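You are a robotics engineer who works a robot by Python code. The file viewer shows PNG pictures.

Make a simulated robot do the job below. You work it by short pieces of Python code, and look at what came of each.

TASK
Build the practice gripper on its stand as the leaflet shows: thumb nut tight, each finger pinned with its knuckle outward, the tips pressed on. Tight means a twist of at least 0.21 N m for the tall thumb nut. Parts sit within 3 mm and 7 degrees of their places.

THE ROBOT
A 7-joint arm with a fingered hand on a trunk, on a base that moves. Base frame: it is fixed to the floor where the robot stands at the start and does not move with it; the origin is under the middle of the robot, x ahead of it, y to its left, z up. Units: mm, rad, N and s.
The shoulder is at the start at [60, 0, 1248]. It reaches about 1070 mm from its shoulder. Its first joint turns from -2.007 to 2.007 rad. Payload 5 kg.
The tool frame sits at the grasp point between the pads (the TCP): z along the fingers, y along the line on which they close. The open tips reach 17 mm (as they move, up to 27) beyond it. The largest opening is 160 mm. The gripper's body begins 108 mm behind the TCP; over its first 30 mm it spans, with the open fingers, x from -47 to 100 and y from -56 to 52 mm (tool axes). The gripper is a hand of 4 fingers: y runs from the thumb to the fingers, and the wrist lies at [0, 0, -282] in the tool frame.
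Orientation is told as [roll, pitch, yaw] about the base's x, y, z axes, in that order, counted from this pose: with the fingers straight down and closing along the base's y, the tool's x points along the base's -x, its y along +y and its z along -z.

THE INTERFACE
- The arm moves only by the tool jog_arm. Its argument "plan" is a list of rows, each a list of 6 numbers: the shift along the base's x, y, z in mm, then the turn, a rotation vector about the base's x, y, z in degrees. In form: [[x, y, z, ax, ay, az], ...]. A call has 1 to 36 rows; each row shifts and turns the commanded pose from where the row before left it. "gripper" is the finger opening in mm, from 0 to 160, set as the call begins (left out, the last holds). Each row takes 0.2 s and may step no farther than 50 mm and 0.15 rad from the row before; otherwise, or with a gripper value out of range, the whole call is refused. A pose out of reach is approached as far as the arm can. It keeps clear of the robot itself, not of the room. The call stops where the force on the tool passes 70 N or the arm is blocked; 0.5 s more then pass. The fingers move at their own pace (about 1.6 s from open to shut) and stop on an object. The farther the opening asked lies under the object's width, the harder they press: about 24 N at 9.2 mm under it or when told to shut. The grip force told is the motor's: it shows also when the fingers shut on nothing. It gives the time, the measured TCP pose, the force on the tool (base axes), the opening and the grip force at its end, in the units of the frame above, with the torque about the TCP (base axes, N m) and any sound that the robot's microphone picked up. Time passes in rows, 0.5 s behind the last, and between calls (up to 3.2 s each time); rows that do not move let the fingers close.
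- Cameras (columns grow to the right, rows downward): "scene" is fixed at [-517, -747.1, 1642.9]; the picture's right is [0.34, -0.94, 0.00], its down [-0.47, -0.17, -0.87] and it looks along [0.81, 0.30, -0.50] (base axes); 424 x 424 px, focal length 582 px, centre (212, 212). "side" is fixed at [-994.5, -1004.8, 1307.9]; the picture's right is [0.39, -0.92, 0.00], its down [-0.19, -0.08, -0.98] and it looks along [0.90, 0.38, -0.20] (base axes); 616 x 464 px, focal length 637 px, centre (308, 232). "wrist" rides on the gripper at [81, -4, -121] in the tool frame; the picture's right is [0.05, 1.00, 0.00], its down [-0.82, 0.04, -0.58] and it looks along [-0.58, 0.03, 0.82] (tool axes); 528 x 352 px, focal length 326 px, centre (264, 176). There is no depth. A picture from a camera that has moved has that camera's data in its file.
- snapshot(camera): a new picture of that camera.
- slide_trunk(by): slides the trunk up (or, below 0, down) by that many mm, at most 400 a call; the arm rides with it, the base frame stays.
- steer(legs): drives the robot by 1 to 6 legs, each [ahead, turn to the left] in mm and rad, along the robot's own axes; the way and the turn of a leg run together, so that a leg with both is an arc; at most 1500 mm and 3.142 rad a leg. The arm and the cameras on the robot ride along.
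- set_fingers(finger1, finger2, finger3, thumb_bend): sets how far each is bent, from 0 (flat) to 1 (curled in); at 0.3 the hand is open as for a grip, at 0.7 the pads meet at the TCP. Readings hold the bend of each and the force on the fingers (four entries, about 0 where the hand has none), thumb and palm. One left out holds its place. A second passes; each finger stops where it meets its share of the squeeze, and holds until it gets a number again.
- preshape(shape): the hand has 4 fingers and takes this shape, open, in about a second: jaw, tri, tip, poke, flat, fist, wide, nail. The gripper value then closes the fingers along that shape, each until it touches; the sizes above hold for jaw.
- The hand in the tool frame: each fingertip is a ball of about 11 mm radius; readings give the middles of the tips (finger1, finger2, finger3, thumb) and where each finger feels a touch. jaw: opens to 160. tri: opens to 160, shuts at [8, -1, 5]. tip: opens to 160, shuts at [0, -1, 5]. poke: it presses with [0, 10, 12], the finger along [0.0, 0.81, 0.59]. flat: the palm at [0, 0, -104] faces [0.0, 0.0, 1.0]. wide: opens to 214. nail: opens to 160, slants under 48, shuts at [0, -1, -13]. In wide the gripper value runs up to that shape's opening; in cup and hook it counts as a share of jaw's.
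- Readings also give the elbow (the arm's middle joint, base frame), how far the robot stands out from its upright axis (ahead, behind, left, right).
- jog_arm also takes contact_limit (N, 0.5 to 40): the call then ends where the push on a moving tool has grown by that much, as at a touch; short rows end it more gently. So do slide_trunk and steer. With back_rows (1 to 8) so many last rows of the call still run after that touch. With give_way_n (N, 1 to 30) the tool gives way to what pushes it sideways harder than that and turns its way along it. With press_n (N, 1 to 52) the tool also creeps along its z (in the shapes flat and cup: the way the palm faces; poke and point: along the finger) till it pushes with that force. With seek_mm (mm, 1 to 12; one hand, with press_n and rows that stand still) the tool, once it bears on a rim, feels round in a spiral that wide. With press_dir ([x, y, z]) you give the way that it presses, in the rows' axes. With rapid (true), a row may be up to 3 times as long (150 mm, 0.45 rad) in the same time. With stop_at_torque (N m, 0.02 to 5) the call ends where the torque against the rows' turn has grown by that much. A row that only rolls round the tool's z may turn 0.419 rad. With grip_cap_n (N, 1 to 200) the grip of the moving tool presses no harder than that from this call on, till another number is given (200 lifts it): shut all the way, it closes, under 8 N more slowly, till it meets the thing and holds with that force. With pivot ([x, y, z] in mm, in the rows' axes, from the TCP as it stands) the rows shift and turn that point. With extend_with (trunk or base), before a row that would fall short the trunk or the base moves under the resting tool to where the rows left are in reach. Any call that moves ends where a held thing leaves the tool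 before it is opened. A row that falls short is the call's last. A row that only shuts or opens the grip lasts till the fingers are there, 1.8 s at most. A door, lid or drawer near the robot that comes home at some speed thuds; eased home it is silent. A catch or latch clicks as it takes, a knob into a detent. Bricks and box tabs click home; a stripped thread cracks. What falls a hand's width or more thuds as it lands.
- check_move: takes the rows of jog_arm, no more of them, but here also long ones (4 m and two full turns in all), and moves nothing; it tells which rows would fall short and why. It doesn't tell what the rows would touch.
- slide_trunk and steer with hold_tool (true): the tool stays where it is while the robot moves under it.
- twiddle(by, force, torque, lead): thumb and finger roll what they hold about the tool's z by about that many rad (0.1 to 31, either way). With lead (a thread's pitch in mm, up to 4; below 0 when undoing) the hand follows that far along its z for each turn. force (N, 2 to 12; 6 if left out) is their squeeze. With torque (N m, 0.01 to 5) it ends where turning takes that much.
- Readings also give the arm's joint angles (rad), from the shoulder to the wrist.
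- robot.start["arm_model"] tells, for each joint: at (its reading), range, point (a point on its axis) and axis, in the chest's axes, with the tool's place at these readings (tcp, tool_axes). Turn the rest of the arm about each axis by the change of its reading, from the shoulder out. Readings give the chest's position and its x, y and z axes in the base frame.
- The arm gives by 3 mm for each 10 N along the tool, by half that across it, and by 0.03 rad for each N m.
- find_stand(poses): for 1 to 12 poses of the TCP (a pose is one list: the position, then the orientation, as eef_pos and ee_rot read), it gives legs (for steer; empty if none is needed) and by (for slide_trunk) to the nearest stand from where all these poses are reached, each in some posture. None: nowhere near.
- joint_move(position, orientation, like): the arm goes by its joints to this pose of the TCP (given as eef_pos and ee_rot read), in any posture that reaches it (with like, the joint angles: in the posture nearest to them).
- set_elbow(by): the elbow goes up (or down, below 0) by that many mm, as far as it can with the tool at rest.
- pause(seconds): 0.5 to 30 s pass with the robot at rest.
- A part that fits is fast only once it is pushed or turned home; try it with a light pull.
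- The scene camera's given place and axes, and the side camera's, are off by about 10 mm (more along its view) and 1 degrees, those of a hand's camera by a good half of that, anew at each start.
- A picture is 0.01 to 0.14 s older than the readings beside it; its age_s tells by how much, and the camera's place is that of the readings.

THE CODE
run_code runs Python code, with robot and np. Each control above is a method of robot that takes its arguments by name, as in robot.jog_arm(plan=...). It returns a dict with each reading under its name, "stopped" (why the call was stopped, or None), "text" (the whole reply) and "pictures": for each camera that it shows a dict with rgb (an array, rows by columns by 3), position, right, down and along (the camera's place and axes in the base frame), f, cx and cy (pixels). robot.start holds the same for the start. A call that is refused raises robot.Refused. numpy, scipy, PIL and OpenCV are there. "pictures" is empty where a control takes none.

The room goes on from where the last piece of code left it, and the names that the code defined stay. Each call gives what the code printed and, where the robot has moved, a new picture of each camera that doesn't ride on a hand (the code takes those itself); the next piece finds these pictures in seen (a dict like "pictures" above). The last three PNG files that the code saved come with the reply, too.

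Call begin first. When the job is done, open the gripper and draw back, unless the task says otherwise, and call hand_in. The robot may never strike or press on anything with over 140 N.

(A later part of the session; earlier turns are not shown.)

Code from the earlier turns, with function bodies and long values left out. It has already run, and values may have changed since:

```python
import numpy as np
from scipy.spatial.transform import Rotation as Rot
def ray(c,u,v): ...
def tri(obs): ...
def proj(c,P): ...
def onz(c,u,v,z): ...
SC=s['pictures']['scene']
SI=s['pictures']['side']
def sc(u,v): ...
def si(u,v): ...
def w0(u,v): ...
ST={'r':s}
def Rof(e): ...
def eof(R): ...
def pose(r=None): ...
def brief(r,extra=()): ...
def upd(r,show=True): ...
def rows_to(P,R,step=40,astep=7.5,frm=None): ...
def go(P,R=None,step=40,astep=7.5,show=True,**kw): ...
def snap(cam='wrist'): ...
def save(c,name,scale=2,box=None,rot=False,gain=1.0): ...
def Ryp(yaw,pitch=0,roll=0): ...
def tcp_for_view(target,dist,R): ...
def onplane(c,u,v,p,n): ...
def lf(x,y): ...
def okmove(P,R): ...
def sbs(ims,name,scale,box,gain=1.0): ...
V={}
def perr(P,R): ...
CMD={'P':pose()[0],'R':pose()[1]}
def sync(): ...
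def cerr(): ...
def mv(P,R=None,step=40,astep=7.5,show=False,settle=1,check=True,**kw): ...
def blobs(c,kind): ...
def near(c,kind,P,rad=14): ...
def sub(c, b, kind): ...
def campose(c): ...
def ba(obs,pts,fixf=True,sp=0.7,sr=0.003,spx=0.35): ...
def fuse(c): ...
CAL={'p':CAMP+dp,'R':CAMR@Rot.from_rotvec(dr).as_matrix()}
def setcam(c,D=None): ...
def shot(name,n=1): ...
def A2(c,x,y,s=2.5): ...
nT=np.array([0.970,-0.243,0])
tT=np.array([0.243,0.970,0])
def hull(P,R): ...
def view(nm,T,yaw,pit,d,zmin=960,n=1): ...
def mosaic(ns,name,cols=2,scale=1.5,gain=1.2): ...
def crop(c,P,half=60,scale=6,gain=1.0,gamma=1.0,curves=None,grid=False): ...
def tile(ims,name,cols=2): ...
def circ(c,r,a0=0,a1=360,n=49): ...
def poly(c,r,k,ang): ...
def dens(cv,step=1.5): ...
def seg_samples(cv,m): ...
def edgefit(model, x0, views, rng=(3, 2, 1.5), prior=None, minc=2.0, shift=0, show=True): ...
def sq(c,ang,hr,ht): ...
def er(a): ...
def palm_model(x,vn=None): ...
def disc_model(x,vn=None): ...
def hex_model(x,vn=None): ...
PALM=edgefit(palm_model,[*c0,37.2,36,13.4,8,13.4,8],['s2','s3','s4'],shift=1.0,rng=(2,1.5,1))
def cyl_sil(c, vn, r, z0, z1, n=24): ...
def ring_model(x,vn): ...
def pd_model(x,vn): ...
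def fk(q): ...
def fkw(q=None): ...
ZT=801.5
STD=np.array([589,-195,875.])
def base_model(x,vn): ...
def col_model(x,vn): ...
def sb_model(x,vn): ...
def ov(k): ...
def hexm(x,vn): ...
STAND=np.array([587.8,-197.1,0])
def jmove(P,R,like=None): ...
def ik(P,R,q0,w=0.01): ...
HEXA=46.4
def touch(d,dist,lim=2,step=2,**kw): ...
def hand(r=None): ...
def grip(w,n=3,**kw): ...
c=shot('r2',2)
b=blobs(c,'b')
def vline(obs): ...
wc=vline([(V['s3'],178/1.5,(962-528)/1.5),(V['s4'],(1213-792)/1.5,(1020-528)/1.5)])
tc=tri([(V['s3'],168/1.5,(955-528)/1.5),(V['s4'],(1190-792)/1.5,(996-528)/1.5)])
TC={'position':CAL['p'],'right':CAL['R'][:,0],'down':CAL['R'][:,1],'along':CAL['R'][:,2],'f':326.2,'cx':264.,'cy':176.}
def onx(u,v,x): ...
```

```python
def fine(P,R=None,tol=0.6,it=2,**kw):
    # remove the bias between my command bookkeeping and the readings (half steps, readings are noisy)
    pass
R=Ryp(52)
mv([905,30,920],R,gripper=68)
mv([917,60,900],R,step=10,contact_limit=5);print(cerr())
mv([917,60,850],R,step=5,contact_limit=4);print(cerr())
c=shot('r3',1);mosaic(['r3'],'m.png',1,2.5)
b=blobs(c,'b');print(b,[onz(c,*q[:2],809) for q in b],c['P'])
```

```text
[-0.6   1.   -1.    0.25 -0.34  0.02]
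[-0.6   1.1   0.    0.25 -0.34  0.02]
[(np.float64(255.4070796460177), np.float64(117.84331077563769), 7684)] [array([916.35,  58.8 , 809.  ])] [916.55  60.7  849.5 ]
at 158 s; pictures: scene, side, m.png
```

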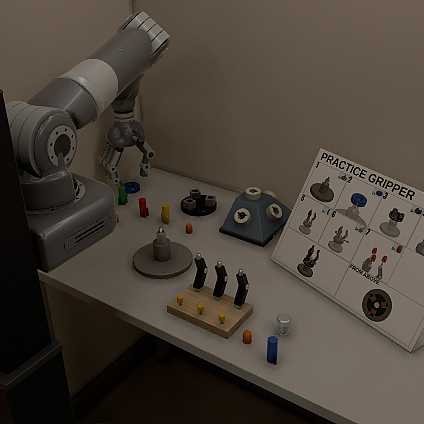

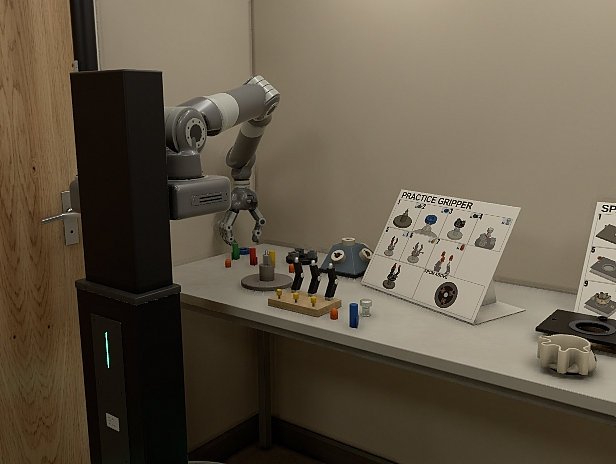

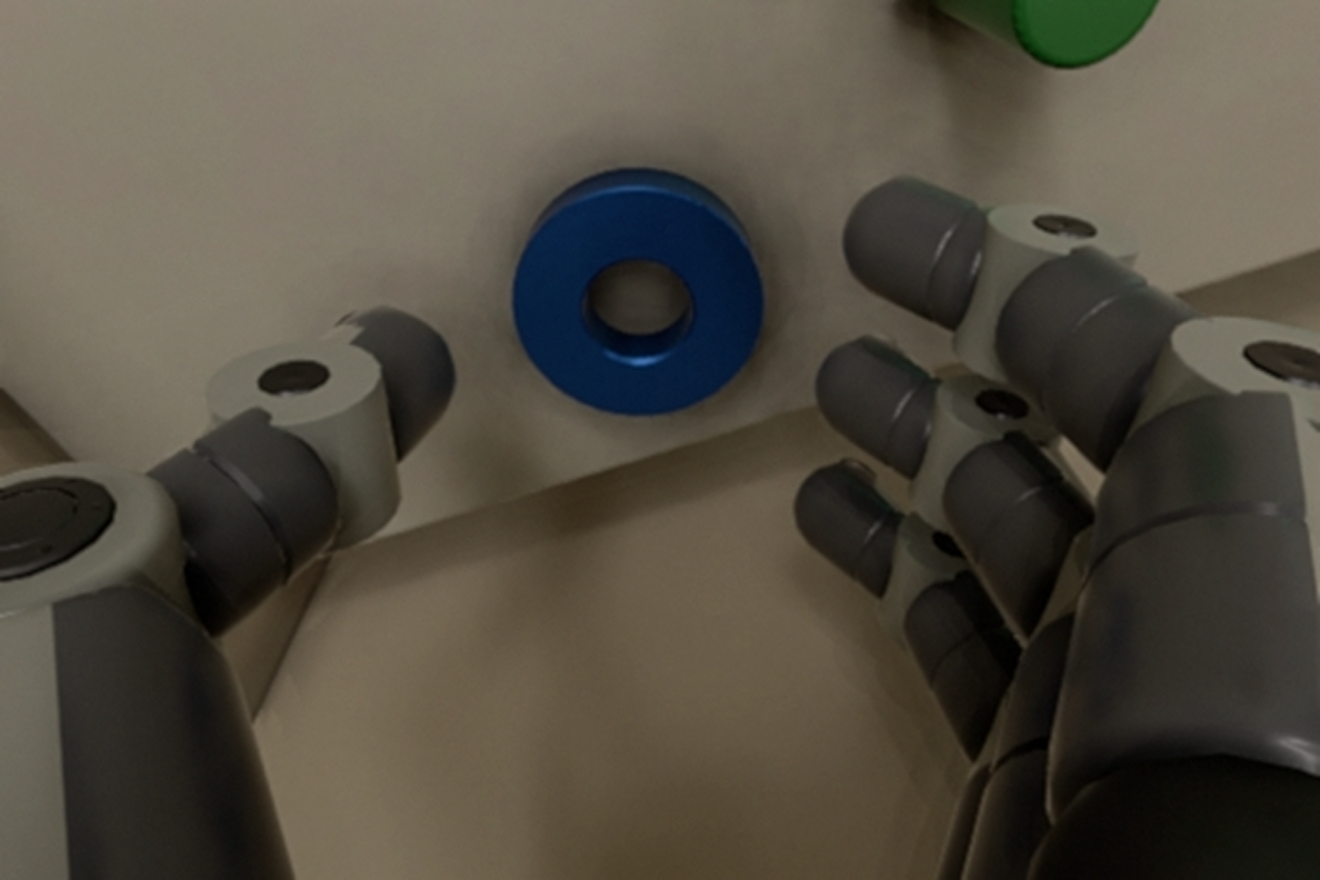

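```python
mv(CMD['P']+[0,-0.8,-20],step=5,contact_limit=3)
r=touch([0,0,-1],16);hand()
c=shot('r4',1);b=blobs(c,'b');q=onz(c,*b[0][:2],809);print(q,c['P'])
if np.hypot(*(q-c['P'])[:2])<6 and c['P'][2]<823:
    mv(CMD['P']+[0,0,0.5],check=False)
    grip(0,grip_cap_n=12)
c=shot('r5',1);mosaic(['r4','r5'],'m.png',2,1.5)
```

```text
t 161.7 pos [916.6, 61.8, 819.4] rot [-0.002, -0.007, 0.908] F [0.2, -0.6, 1.3] M [0.01, 0.04, 0.03] w 68.5 ff 0.0 stop stopped in row 7: the force on the tool changed by as much as was asked; the commanded pose now lies on the row's line, as far along as the tool got
  w 68.5 ff 0.0 [0.6, 0.2, 0.0, 0.1, 0.0, 0.1] tips [[29.4, 44.4, 6.0], [0.0, 43.5, 6.0], [-29.9, 45.2, 6.1], [0.8, -47.8, 4.1]] touch [[35.3, 45.1, 19.6], None, None, None] sound None
[915.72  58.94 809.  ] [916.34  61.71 818.96]
t 163.9 pos [916.0, 62.3, 819.7] rot [-0.002, -0.007, 0.908] F [-0.6, 0.0, 0.0] M [0.0, 0.0, -0.03] w 43.5 ff 0.0 stop None
  w 43.5 ff 0.0 [0.0, 0.4, 0.3, 0.0, 0.4, 0.1] tips [[30.1, 22.1, 5.2], [-0.2, 36.1, 7.3], [-29.9, 23.6, 6.9], [-0.4, -40.7, 3.7]] touch [None, [1.5, 27.1, 7.4], None, [-2.0, -29.1, 6.2]] sound None
at 164 s; pictures: scene, side, m.png
```

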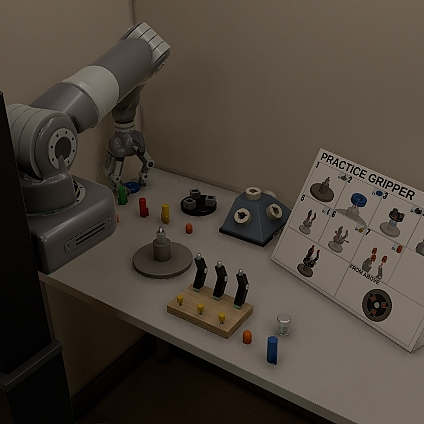

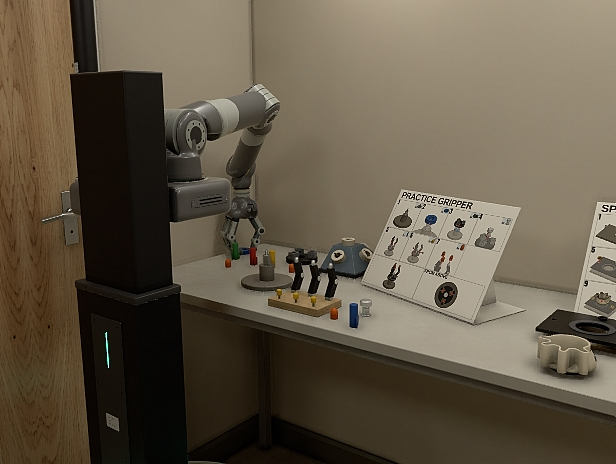

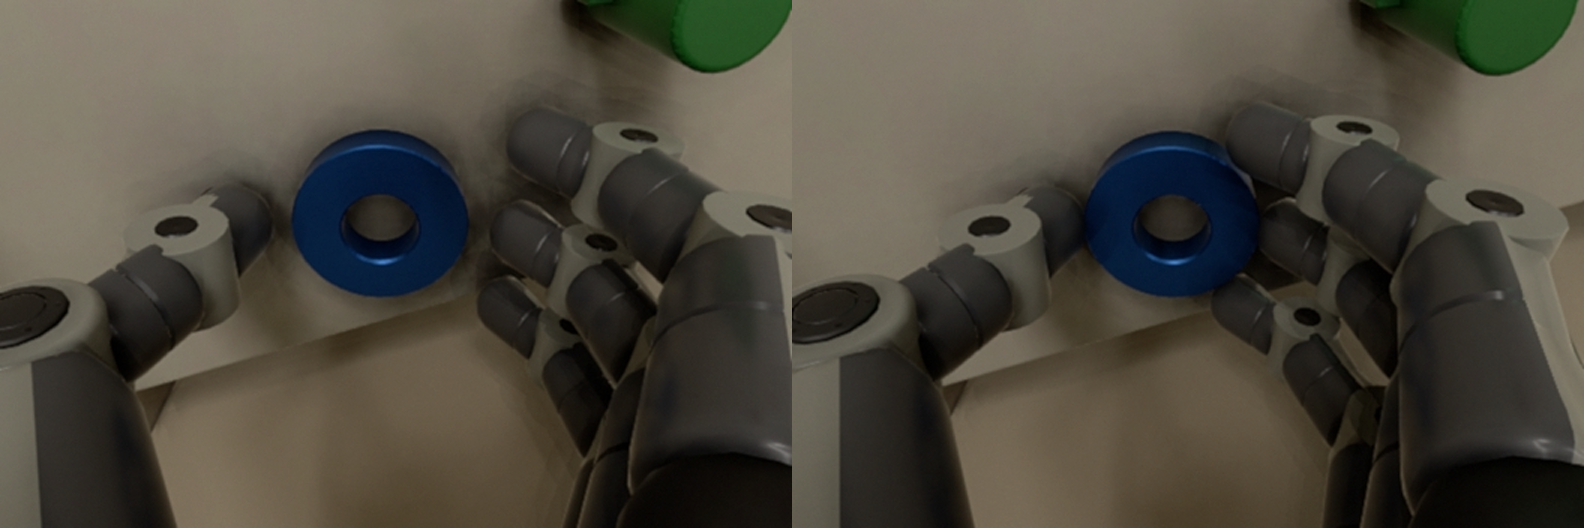

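```python
grip(0,n=5)
mv(CMD['P']+[0,0,15],step=4);hand()
mv(CMD['P']+[0,0,70],step=15);hand()
c=shot('r6',2)
def toolview(name):
    c=dict(TC);c['rgb']=V[name]['rgb'];V['T'+name]=c;return 'T'+name
def ring_t(x,vn):
    # in tool frame: z down the fingers; x=(cx,cy,ztop,tiltx,tilty)
    Rr=Rot.from_rotvec(np.radians([x[3],x[4],0])).as_matrix();c0=np.array(x[:3])
    cs=[circ([0,0,0],27.3,110,250,25),circ([0,0,12.6],27.3,-50,20,13)]
    return [(cv@Rr.T+c0,1) for cv in cs]
tv_=toolview('r6')
xr=edgefit(ring_t,[0,-1,4,0,0],[tv_],prior=[5,5,1.5,3,3])
tile([crop(tv_,[0,0,8],75,8,2,0.9,[c for c,m in ring_t(xr,0)]+[circ(xr[:3],11.5),circ(xr[:3]+[0,0,12.6],11.5)])],'m.png',1)
```

```text
t 165.1 pos [916.2, 62.2, 819.5] rot [-0.002, -0.007, 0.908] F [-0.3, 0.2, -0.7] M [0.04, 0.01, -0.02] w 38.7 ff 11.9 stop None
  w 38.7 ff 11.9 [3.8, 3.7, 4.2, 0.1, 11.0, 0.0] tips [[29.5, 16.8, 6.3], [-0.7, 34.0, 5.5], [-30.1, 19.2, 6.5], [-0.5, -38.9, 4.3]] touch [[23.9, 12.3, 6.0], [1.0, 26.3, 5.7], [-22.9, 14.5, 6.4], [-1.5, -28.3, 5.8]] sound None
  w 38.7 ff 12.0 [3.7, 3.7, 4.1, 0.1, 10.8, 0.0] tips [[29.5, 16.8, 6.3], [-0.7, 34.0, 5.5], [-30.1, 19.2, 6.5], [-0.5, -38.9, 4.3]] touch [[23.9, 12.3, 5.9], [0.6, 25.7, 5.2], [-23.1, 15.0, 6.1], [-0.3, -28.9, 5.5]] sound None
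  w 38.7 ff 12.2 [3.8, 3.8, 4.2, 0.1, 10.7, 0.1] tips [[29.5, 16.8, 6.3], [-0.7, 34.0, 5.5], [-30.1, 19.2, 6.5], [-0.5, -38.9, 4.3]] touch [[24.3, 11.6, 6.2], [1.0, 26.0, 6.1], [-23.2, 15.1, 6.1], [-0.8, -29.3, 6.3]] sound None
fit [ 1.47 -1.86  3.29 -0.57  0.2 ] rms px 0.13 n 43 shifts
at 168 s; pictures: scene, side, m.png
```

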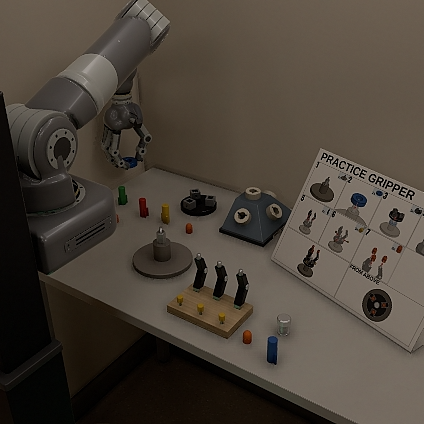

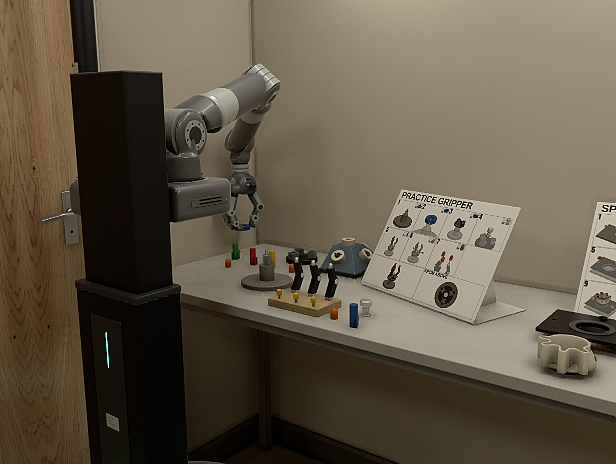

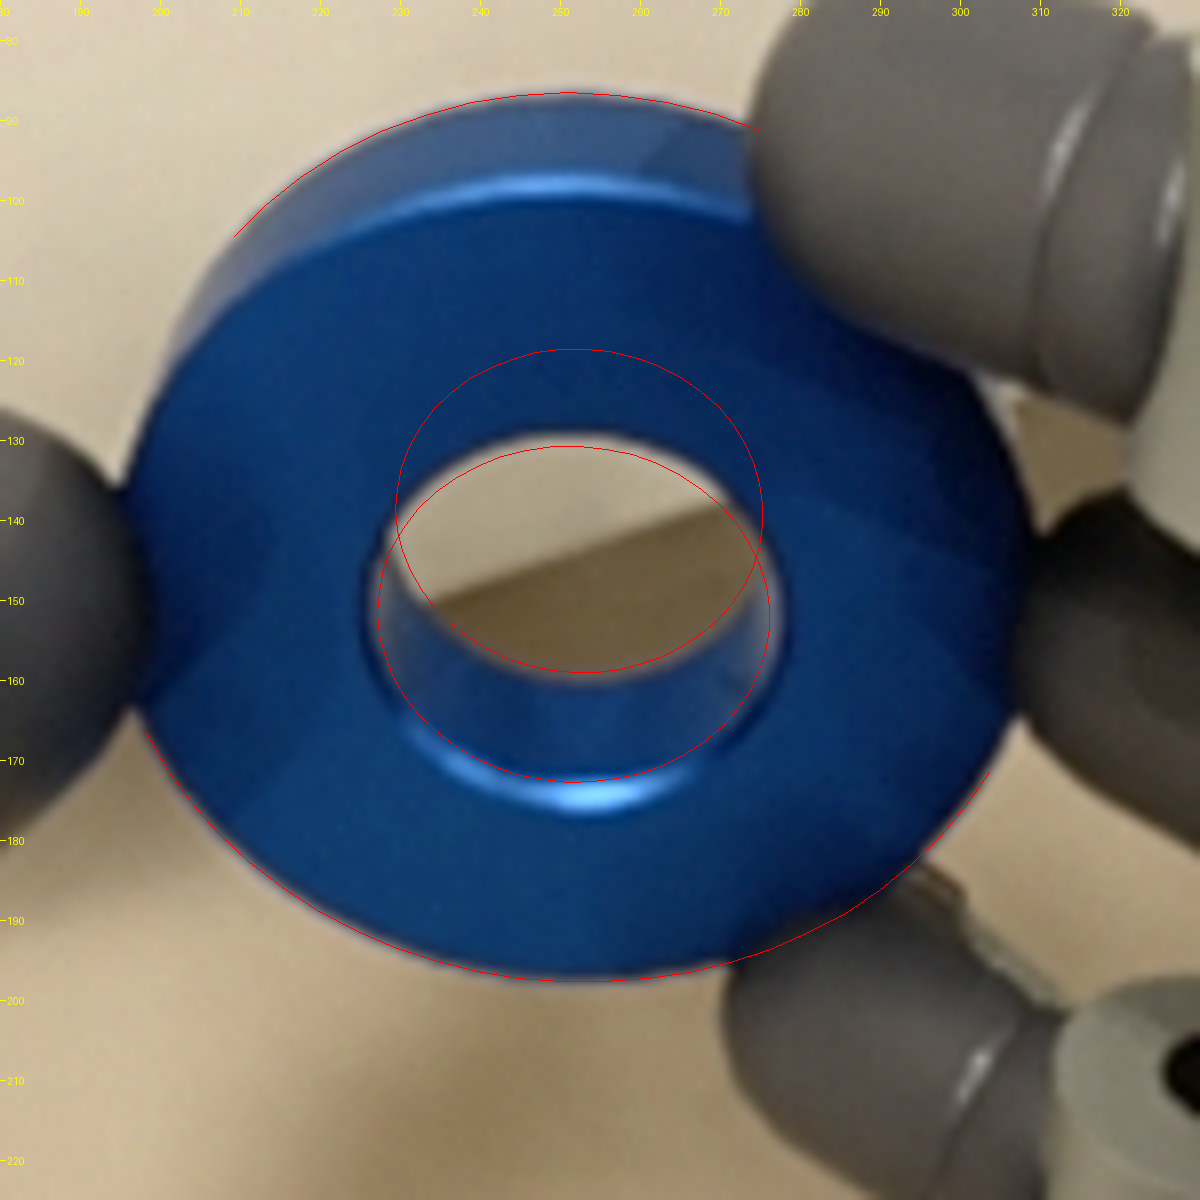

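```python
mv([880,0,960],Ryp(60),step=25)
R=Ryp(76);off=np.array([0.6,-1.8,0])
Pt=STAND-R@off
mv([Pt[0],Pt[1],960],R,step=25);print(cerr(),ST['r']['joint angles'],ST['r']['elbow'])
mv([Pt[0],Pt[1],928],R,step=8,contact_limit=3);print(cerr());hand()
c=shot('r7',2)
def stand_curves(): 
    x,y=STAND[:2];return [circ([x,y,813.6],75),circ([x,y,858.5],22),poly([x,y,887.5],10.4,6,HEXA),circ([x,y,903],4)]
SB2=edgefit(lambda x,vn:[(circ([x[0],x[1],813.6],75.05,76+180-100,76+180-55,13),1),(circ([x[0],x[1],813.6],75.05,76+180+55,76+180+75,7),1),(circ([x[0],x[1],ZT+1],75.05,76+180-45,76+180+45,25),1)],STAND[:2],['r7'])
print(c['P'],c['P']+c['R']@off)
tile([crop('r7',[264,130],130,5,1.5,0.9,stand_curves())],'m.png',1)
```

```text
[-2.2   2.18 -0.5   0.32  0.1   0.2 ] [0.974, 0.646, 1.115, 2.487, 2.248, -0.754, 1.215] [381.2, -352.0, 1541.1]
[-1.8   0.68 -0.5   0.35  0.21  0.2 ]
  w 38.6 ff 11.7 [3.7, 3.7, 4.1, 0.0, 10.1, 0.1] tips [[29.5, 16.8, 6.3], [-0.7, 34.0, 5.5], [-30.1, 19.2, 6.5], [-0.5, -38.9, 4.3]] touch [[24.0, 11.3, 6.3], [0.4, 26.2, 5.9], [-22.4, 15.1, 6.1], [-0.8, -29.0, 5.9]] sound None
fit [ 588.03 -197.5 ] rms px 0.25 n 19 shifts 
[ 584.49 -194.75  927.66] [ 586.09 -195.76  927.65]
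at 174 s; pictures: scene, side, m.png
```

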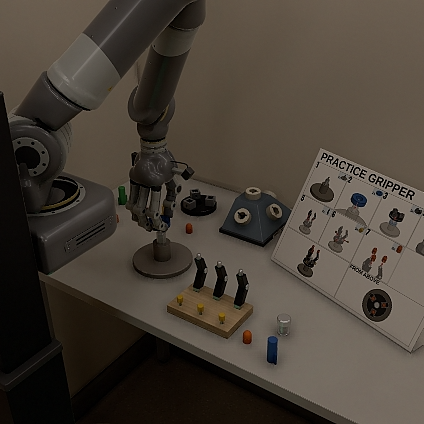

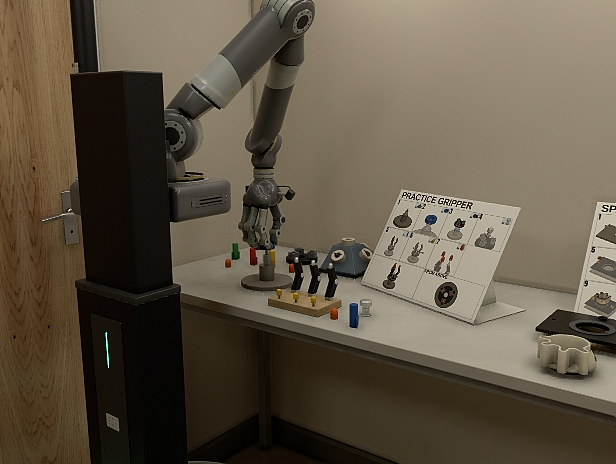

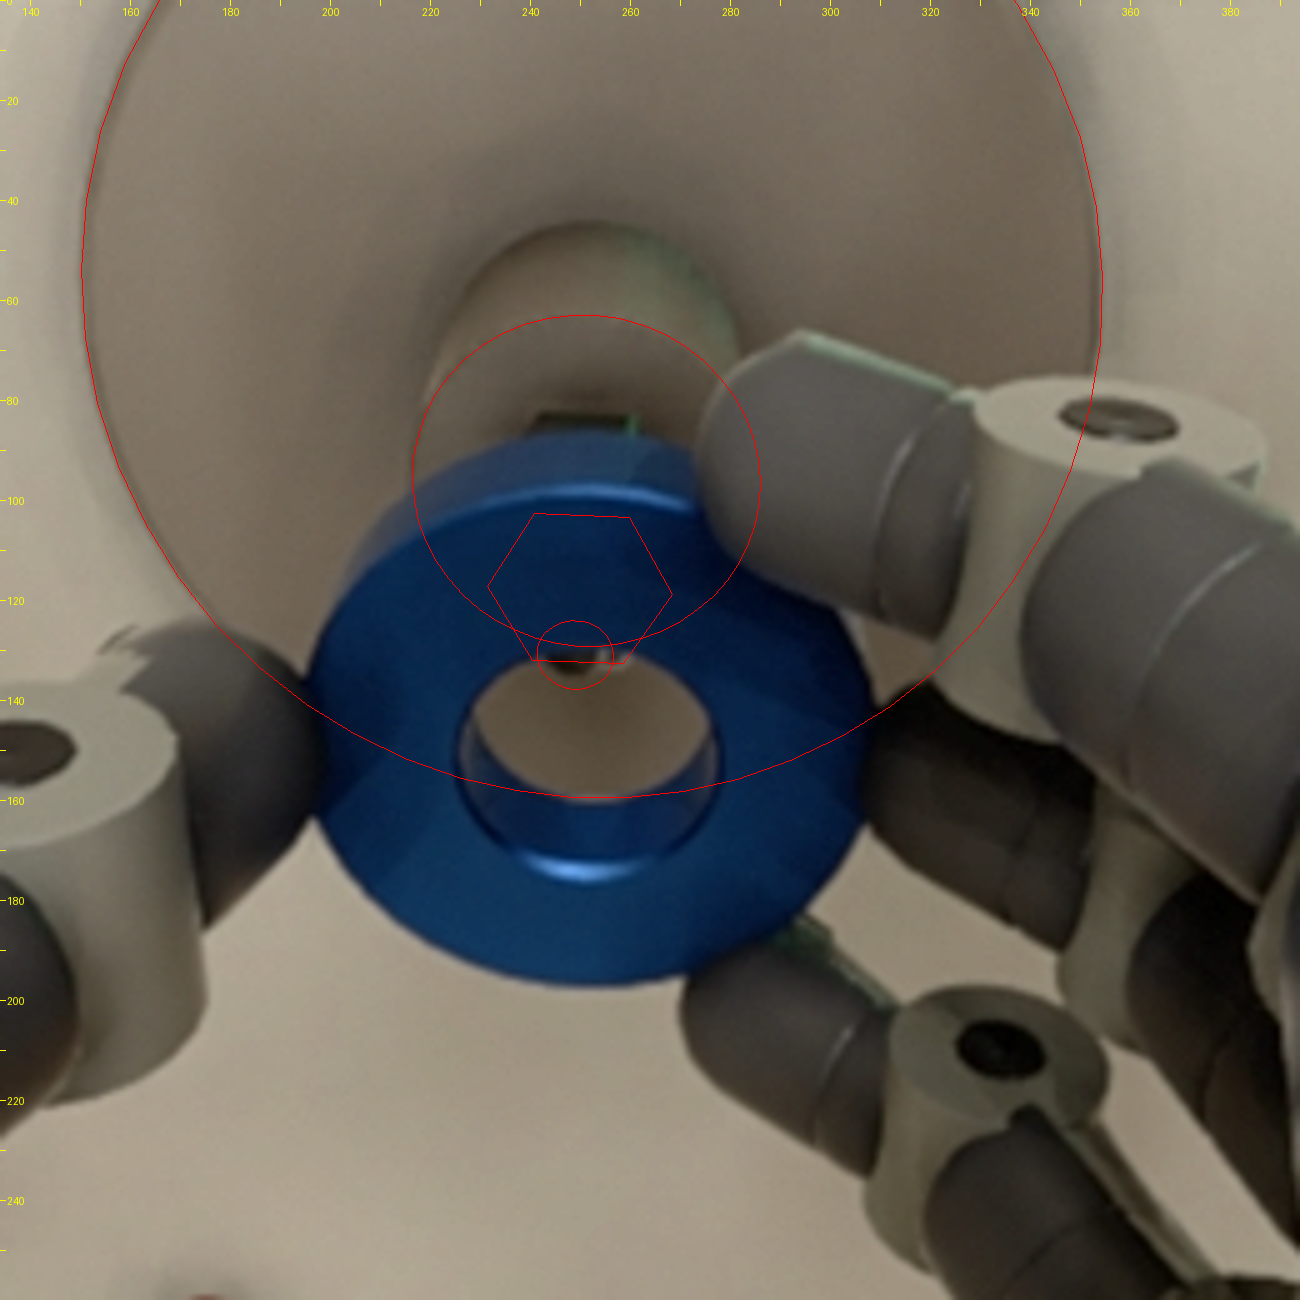

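```python
CMD['P']=CMD['P']+[-1.7,1.5,0]
CMD['R']=Rot.from_rotvec(np.radians([0.25,-0.1,0.15])).as_matrix()@CMD['R']
mv([Pt[0],Pt[1],912],R,step=5,contact_limit=3);print(cerr())
r=touch([0,0,-1],42,lim=2.5);hand()
c=shot('r8',1);mosaic(['r8'],'m.png',1,2.5)
```

```text
[ 0.   -2.12 -2.   -0.14 -0.08  0.32]
t 179.3 pos [586.7, -197.6, 884.0] rot [-0.002, 0.002, 1.33] F [-0.6, -0.5, 0.3] M [0.0, 0.03, -0.01] w 38.3 ff 11.9 stop stopped in row 16: the force on the tool changed by as much as was asked; the commanded pose now lies on the row's line, as far along as the tool got
  w 38.3 ff 11.9 [4.6, 4.2, 4.5, 0.1, 9.6, 0.0] tips [[29.8, 17.8, 7.1], [-0.7, 34.0, 5.5], [-30.1, 19.2, 6.5], [-0.5, -38.9, 4.3]] touch [[24.4, 11.8, 6.9], [1.2, 25.8, 5.8], [-22.6, 14.9, 6.5], [-1.2, -29.3, 6.6]] sound None
at 179 s; pictures: scene, side, m.png
```

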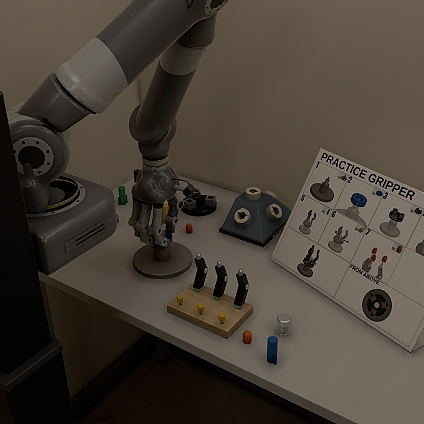

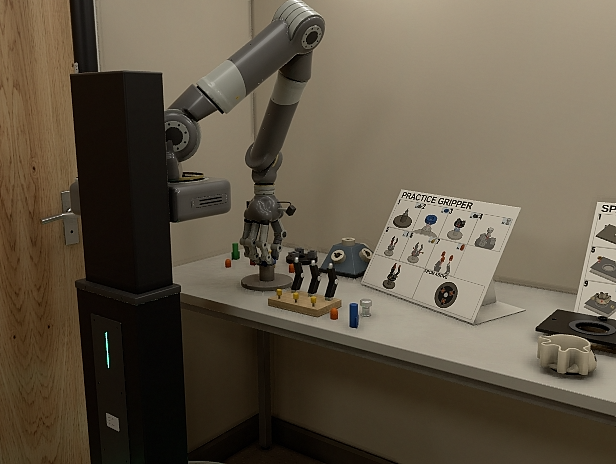

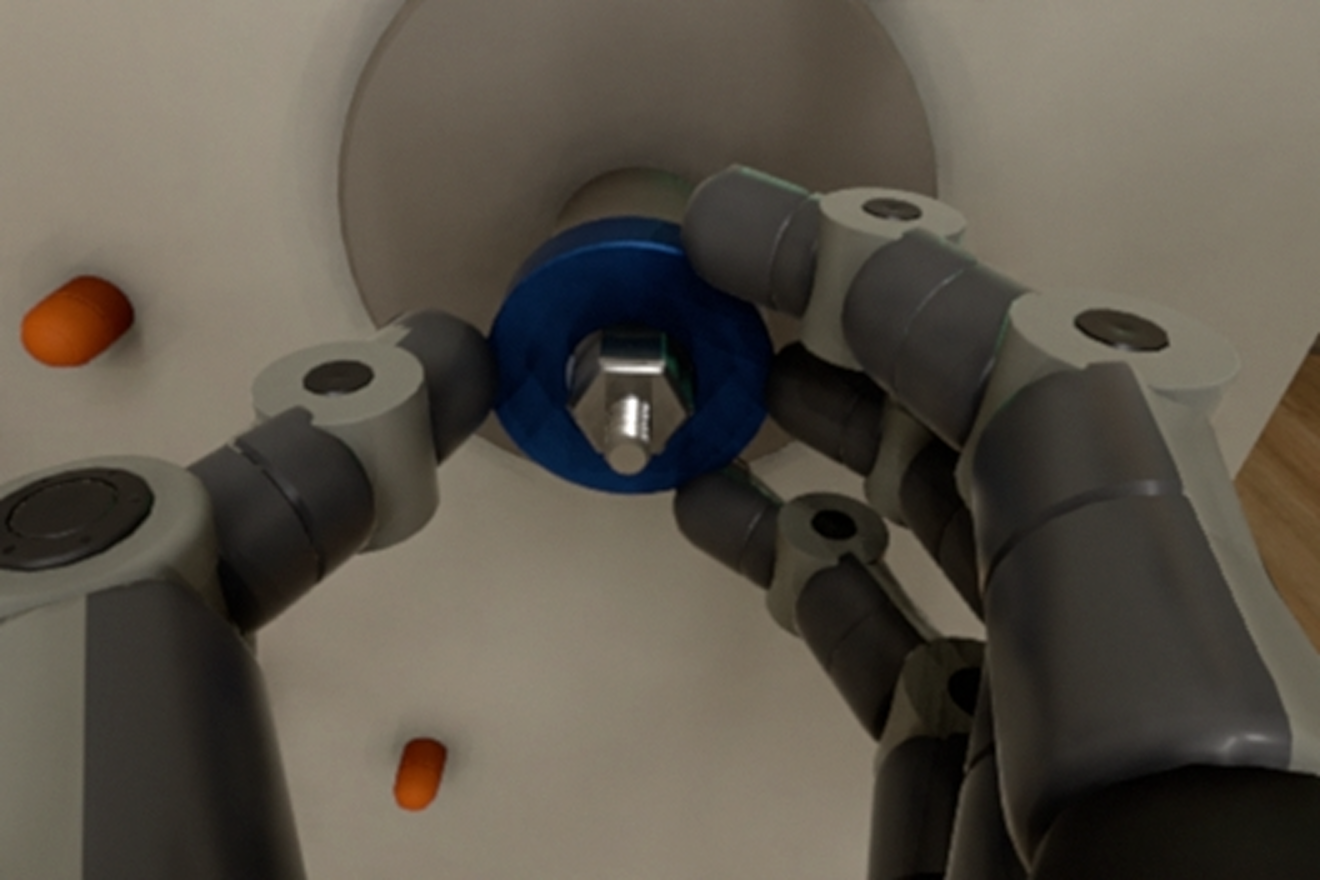

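```python
mv(CMD['P']+[0,0.8,0],check=False)
r=touch([0,0,-1],14,lim=4,step=1.5);hand()
r=upd(robot.pause(seconds=0.6))
```

```text
t 181.8 pos [584.9, -196.8, 880.3] rot [-0.004, 0.002, 1.33] F [0.7, -0.5, 1.1] M [0.0, -0.02, 0.01] w 39.3 ff 11.8 stop stopped in row 7: the force on the tool changed by as much as was asked; the commanded pose now lies on the row's line, as far along as the tool got
  w 39.3 ff 11.8 [5.3, 4.5, 4.7, 0.0, 11.6, 0.0] tips [[30.1, 15.9, 6.3], [-0.7, 34.0, 5.5], [-31.3, 18.2, 5.1], [-0.5, -38.9, 4.3]] touch [[23.9, 10.6, 5.8], [0.7, 25.4, 5.7], [-23.0, 14.2, 6.9], [-0.8, -29.5, 6.0]] sound None
t 182.4 pos [584.9, -196.8, 880.3] rot [-0.004, 0.002, 1.33] F [0.5, -0.9, 0.9] M [0.01, -0.08, 0.01] w 39.3 ff 12.1 stop None
at 182 s; pictures: scene, side
```

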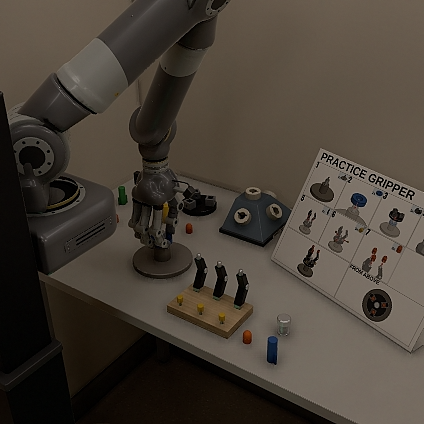

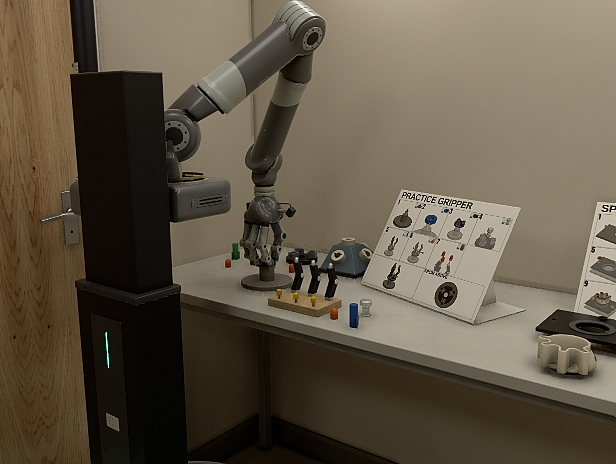

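```python
grip(80,n=2,grip_cap_n=200)
mv(CMD['P']+[0,0,70],step=15)
view('u0',STD,76,0,220,zmin=950,n=2)
view('u1',STD,140,0,220,zmin=950,n=2)
xr=edgefit(ring_model,[*STAND[:2],860,873,27.4],['u0','u1'],prior=[5,5,5,5,.1],shift=.5)
tile([crop(k,STD,60,6,1.5,0.9,[c for c,m in ring_model(xr,k)]+stand_curves()[2:]) for k in ('u0','u1')],'m.png',2)
sbs([SI,snap('side')],'a.png',10,(230,235,300,300))
```

```text
t 183.9 pos [584.9, -196.8, 879.9] rot [-0.002, 0.002, 1.33] F [0.2, 0.2, -0.3] M [0.02, 0.01, 0.0] w 80.8 ff 0.1 stop None
  w 80.8 ff 0.1 [0.1, 0.1, 0.0, 0.1, 0.0, 0.0] tips [[29.2, 50.0, 6.0], [0.0, 51.1, 5.6], [-30.7, 51.3, 7.1], [-0.2, -53.3, 4.0]] touch None sound None
u0 [ 578.32 -253.57  950.  ] {'back': 308, 'left': 374, 'zmin': 933} [ 0.08  0.27 -1.4  -0.14 -0.08  0.2 ] [1.105, 0.681, 1.073, 2.459, 2.201, -0.763, 1.079]
u1 [ 636.96 -230.27  950.  ] {'back': 257, 'left': 277, 'zmin': 933} [-0.86 -0.13 -0.8  -0.05  0.12  0.15] [1.058, 0.948, 1.223, 2.318, 2.168, -1.087, 0.206]
fit [ 587.45 -197.64  862.86  875.65   27.66] rms px 0.21 n 80 shifts [ 0.11 -0.67 -0.55  0.23]
at 189 s; pictures: scene, side, m.png, a.png
```

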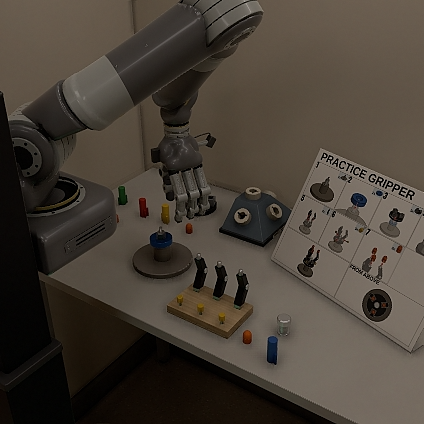

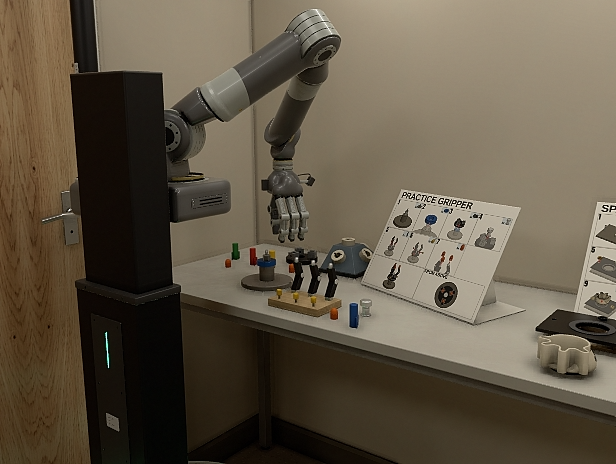

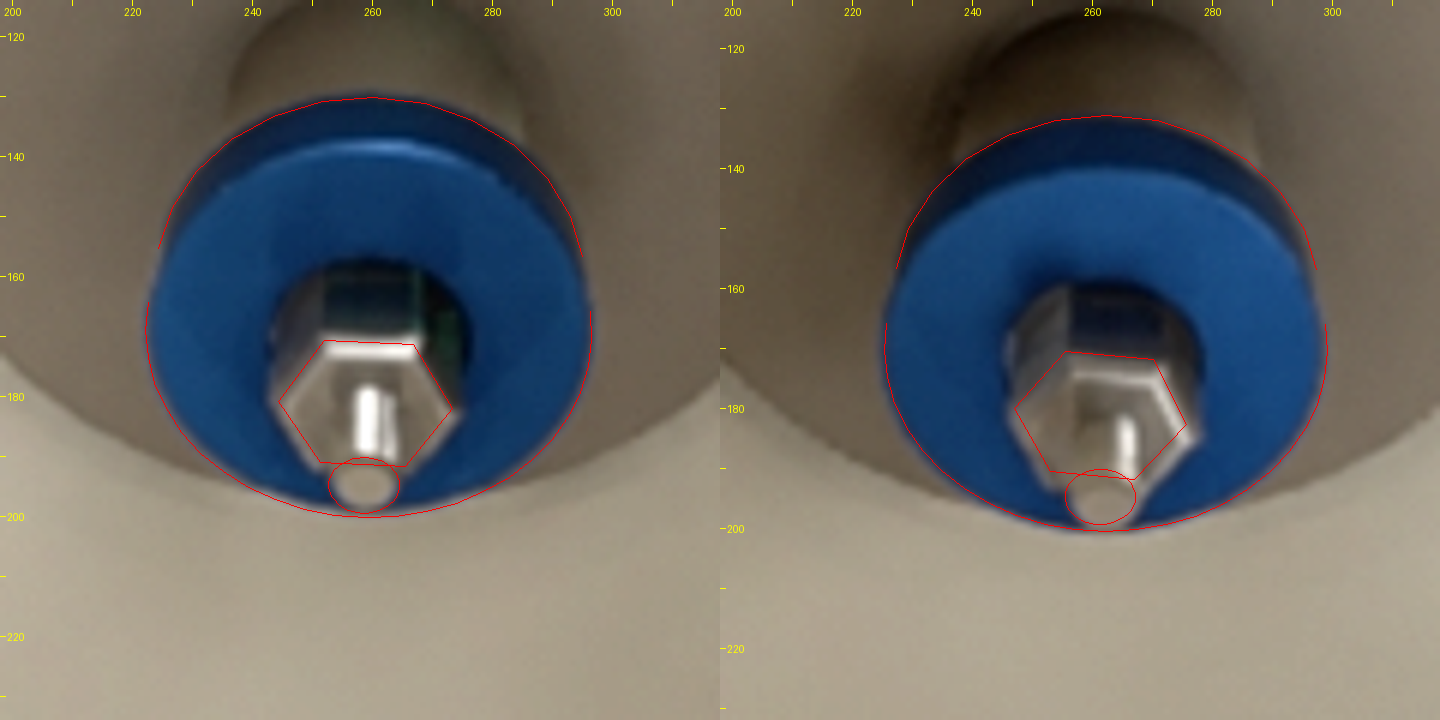

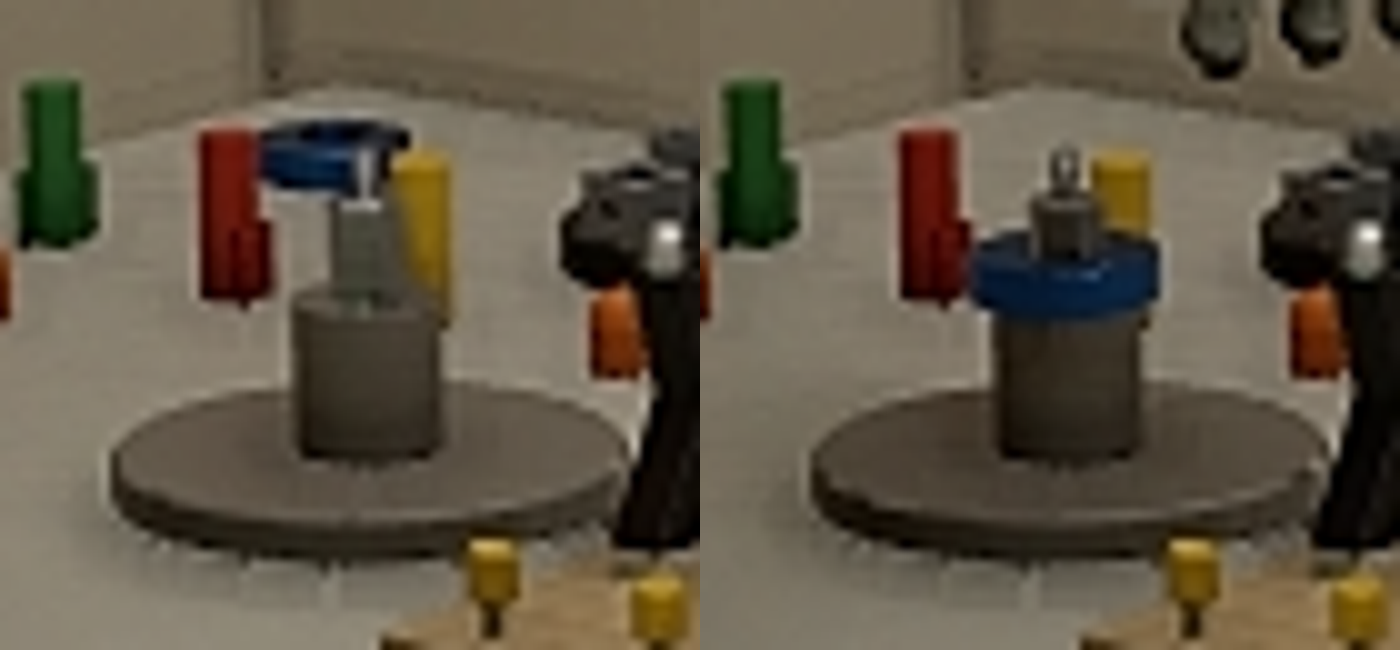

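```python
for z0 in (858,861):
    edgefit(col_model,[587.9,-197,z0,22],['t1','t2','t3','t4','s0'],shift=0.5,rng=(2,1.5,1),minc=4)
for k in ('u0','u1'):
    edgefit(sb_model,[587.9,-197,813.6,75.07],[k],prior=[3,3,.01,.01],rng=(3,1.5),minc=8)
edgefit(hexm,[587.9,-197,887.5,11.3,46.4],['u0','u1'],shift=1,rng=(1.5,1),prior=[.3,.3,3,1,10])
PC0=np.array([878,-179.5,830.])
mv([760,-200,980],Ryp(140),gripper=140)
view('p0',PC0,166,32,215,zmin=925,n=2)
view('p1',PC0,127,10,215,zmin=925,n=2)
PALM2=edgefit(palm_model,PALM,['p0','p1'],shift=0.7,rng=(3,1.5,1))
tile([crop(k,PC0,95,4,2,0.8,[c for c,m in palm_model(PALM2)]) for k in ('p0','p1')],'m.png',2)
```

```text
fit [ 588.21 -197.42  860.59   22.08] rms px 0.32 n 183 shifts [-0.27  0.26 -0.02  0.25  0.61 -0.54  0.16  0.32  0.49  0.24]
fit [ 588.2  -197.42  860.6    22.08] rms px 0.32 n 181 shifts [-0.26  0.27 -0.02  0.25  0.6  -0.58  0.17  0.31  0.49  0.23]
fit [ 587.76 -197.12  813.6    75.07] rms px 0.21 n 66 shifts 
fit [ 585.86 -196.62  813.6    75.07] rms px 0.27 n 62 shifts 
fit [ 587.98 -196.98  888.2    11.2    44.12] rms px 0.41 n 52 shifts [-0.38 -0.09 -0.37  0.62]
p0 [ 889.24 -178.38  925.  ] {'back': 84, 'left': 176, 'zmin': 884} [-1.04 -2.52 -2.4   0.12  0.29  0.07] [0.63, 1.164, 1.066, 2.005, 1.36, -1.012, 0.319]
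too near wall p1 {'back': -6, 'left': 190, 'zmin': 900}
Traceback (most recent call last):
  File "code38", line 11, in <module>
    PALM2=edgefit(palm_model,PALM,['p0','p1'],shift=0.7,rng=(3,1.5,1))
  File "code18", line 44, in edgefit
    c=V[vn];im=c['rgb'].astype(float)
      ~^^^^
KeyError: 'p1'
at 192 s; pictures: scene, side
```

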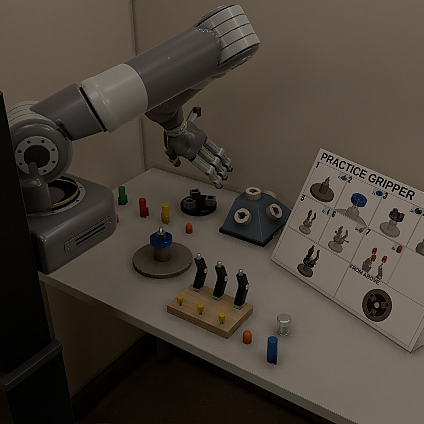

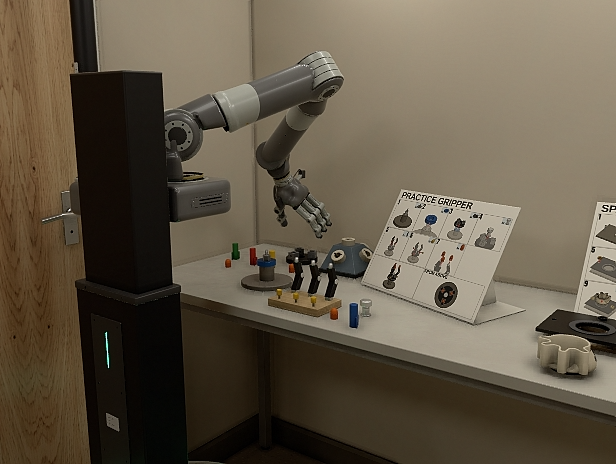

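```python
PALM2=edgefit(palm_model,PALM,['p0'],prior=[5,5,.1,5,.1,.1,.1,.1,.1],rng=(3,1.5,1))
mv([878,-179.5,960],Ryp(157.2),gripper=124)
mv([878,-179.5,900],step=15,contact_limit=4);print(cerr(),ST['r']['elbow'])
mv([878,-179.5,862],step=6,contact_limit=3);print(cerr(),ST['r']['elbow'])
c=shot('p2',2)
PALM3=edgefit(palm_model,PALM,['p2'],prior=[5,5,.1,5,.1,.1,.1,.1,.1],rng=(4,2,1));print(c['P'])
mosaic(['p0','p2'],'m.png',2,1.5,1.6)
```

```text
fit [ 878.73 -179.84  838.88   37.17   35.89   12.4     7.32   13.54    8.29] rms px 0.19 n 119 shifts 
[ 1.3   0.1  -1.7   0.01 -0.13  0.08] [566.5, -354.0, 1338.9]
[ 0.   -1.2  -2.8   0.01 -0.13  0.08] [570.7, -353.8, 1318.2]
fit [ 878.61 -180.66  838.86   37.3    35.83   12.34    7.38   13.31    8.39] rms px 0.23 n 116 shifts 
[ 878.86 -179.88  859.54]
at 198 s; pictures: scene, side, m.png
```

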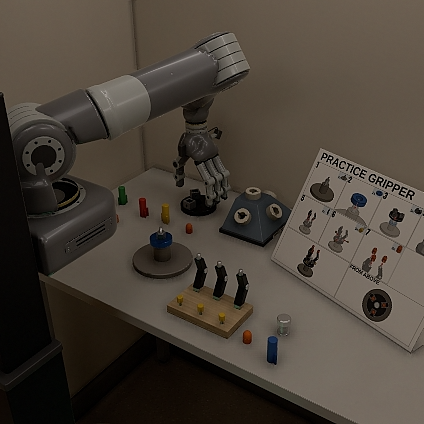

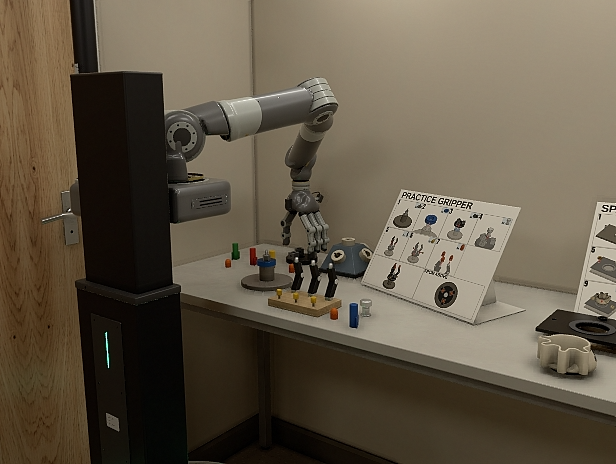

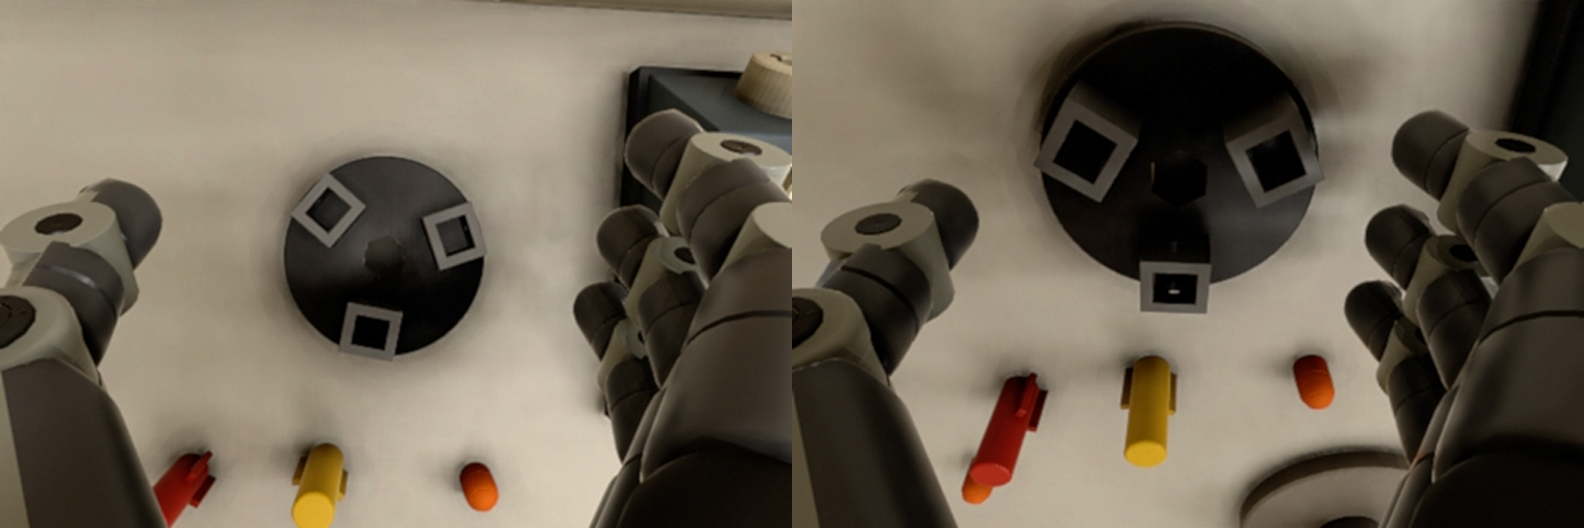

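```python
mv([878,-179.5,832],step=5,contact_limit=3)
r=touch([0,0,-1],16);hand()
c=shot('p3',1)
PALM3=edgefit(palm_model,PALM,['p3'],prior=[5,5,.1,5,.1,.1,.1,.1,.1],rng=(4,2,1));print(c['P'])
if np.hypot(*(PALM3[:2]-c['P'][:2]))<3 and c['P'][2]<822:
    mv(CMD['P']+[0,0,0.3],check=False)
    grip(0,n=8,grip_cap_n=20)
    c=shot('p4',1)
    mv(CMD['P']+[0,0,12],step=3);hand();brief(upd(robot.pause(seconds=0.6),False))
    c=shot('p5',2)
mosaic(['p3','p4','p5'],'m.png',2,1.5,1.6)
```

```text
t 202.1 pos [877.6, -178.9, 816.3] rot [0.004, 0.003, 2.745] F [0.5, -0.3, 0.7] M [-0.07, -0.04, -0.02] w 124.3 ff 0.1 stop stopped in row 8: the force on the tool changed by as much as was asked; the commanded pose now lies on the row's line, as far along as the tool got
  w 124.3 ff 0.1 [0.2, 0.2, 0.2, 0.0, 0.0, 0.0] tips [[29.9, 72.7, 7.6], [0.3, 72.8, 6.0], [-29.6, 72.5, 6.0], [-0.2, -75.3, 4.9]] touch None sound None
fit [ 878.9  -180.33  838.82   37.19   35.59   12.24    7.42   13.15    8.36] rms px 0.33 n 112 shifts 
[ 877.53 -179.14  816.94]
t 205.3 pos [878.8, -180.0, 817.3] rot [0.005, 0.004, 2.743] F [0.2, -1.0, 0.6] M [-0.16, 0.04, 0.0] w 92.0 ff 19.3 stop None
  w 92.0 ff 19.3 [7.7, 7.3, 7.7, 0.1, 21.0, 0.0] tips [[30.2, 53.0, 6.4], [-0.3, 60.9, 5.8], [-30.3, 52.9, 5.9], [-0.4, -63.6, 4.6]] touch [[27.8, 47.8, 8.1], [0.6, 53.2, 5.2], [-26.9, 46.5, 8.4], [0.4, -53.2, 3.6]] sound None
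  w 92.0 ff 20.3 [6.8, 7.2, 6.7, 0.0, 21.1, 0.0] tips [[30.2, 53.0, 6.4], [-0.3, 60.9, 5.8], [-30.3, 52.9, 5.9], [-0.4, -63.6, 4.6]] touch [[27.6, 46.2, 5.9], [-0.5, 53.4, 5.7], [-25.6, 45.1, 5.7], [0.1, -53.7, 4.9]] sound None
t 207.1 pos [877.4, -179.0, 829.9] rot [0.0, 0.003, 2.746] F [1.3, -0.1, -2.4] M [-0.04, -0.01, 0.01] w 92.0 ff 19.5 stop None
at 207 s; pictures: scene, side, m.png
```

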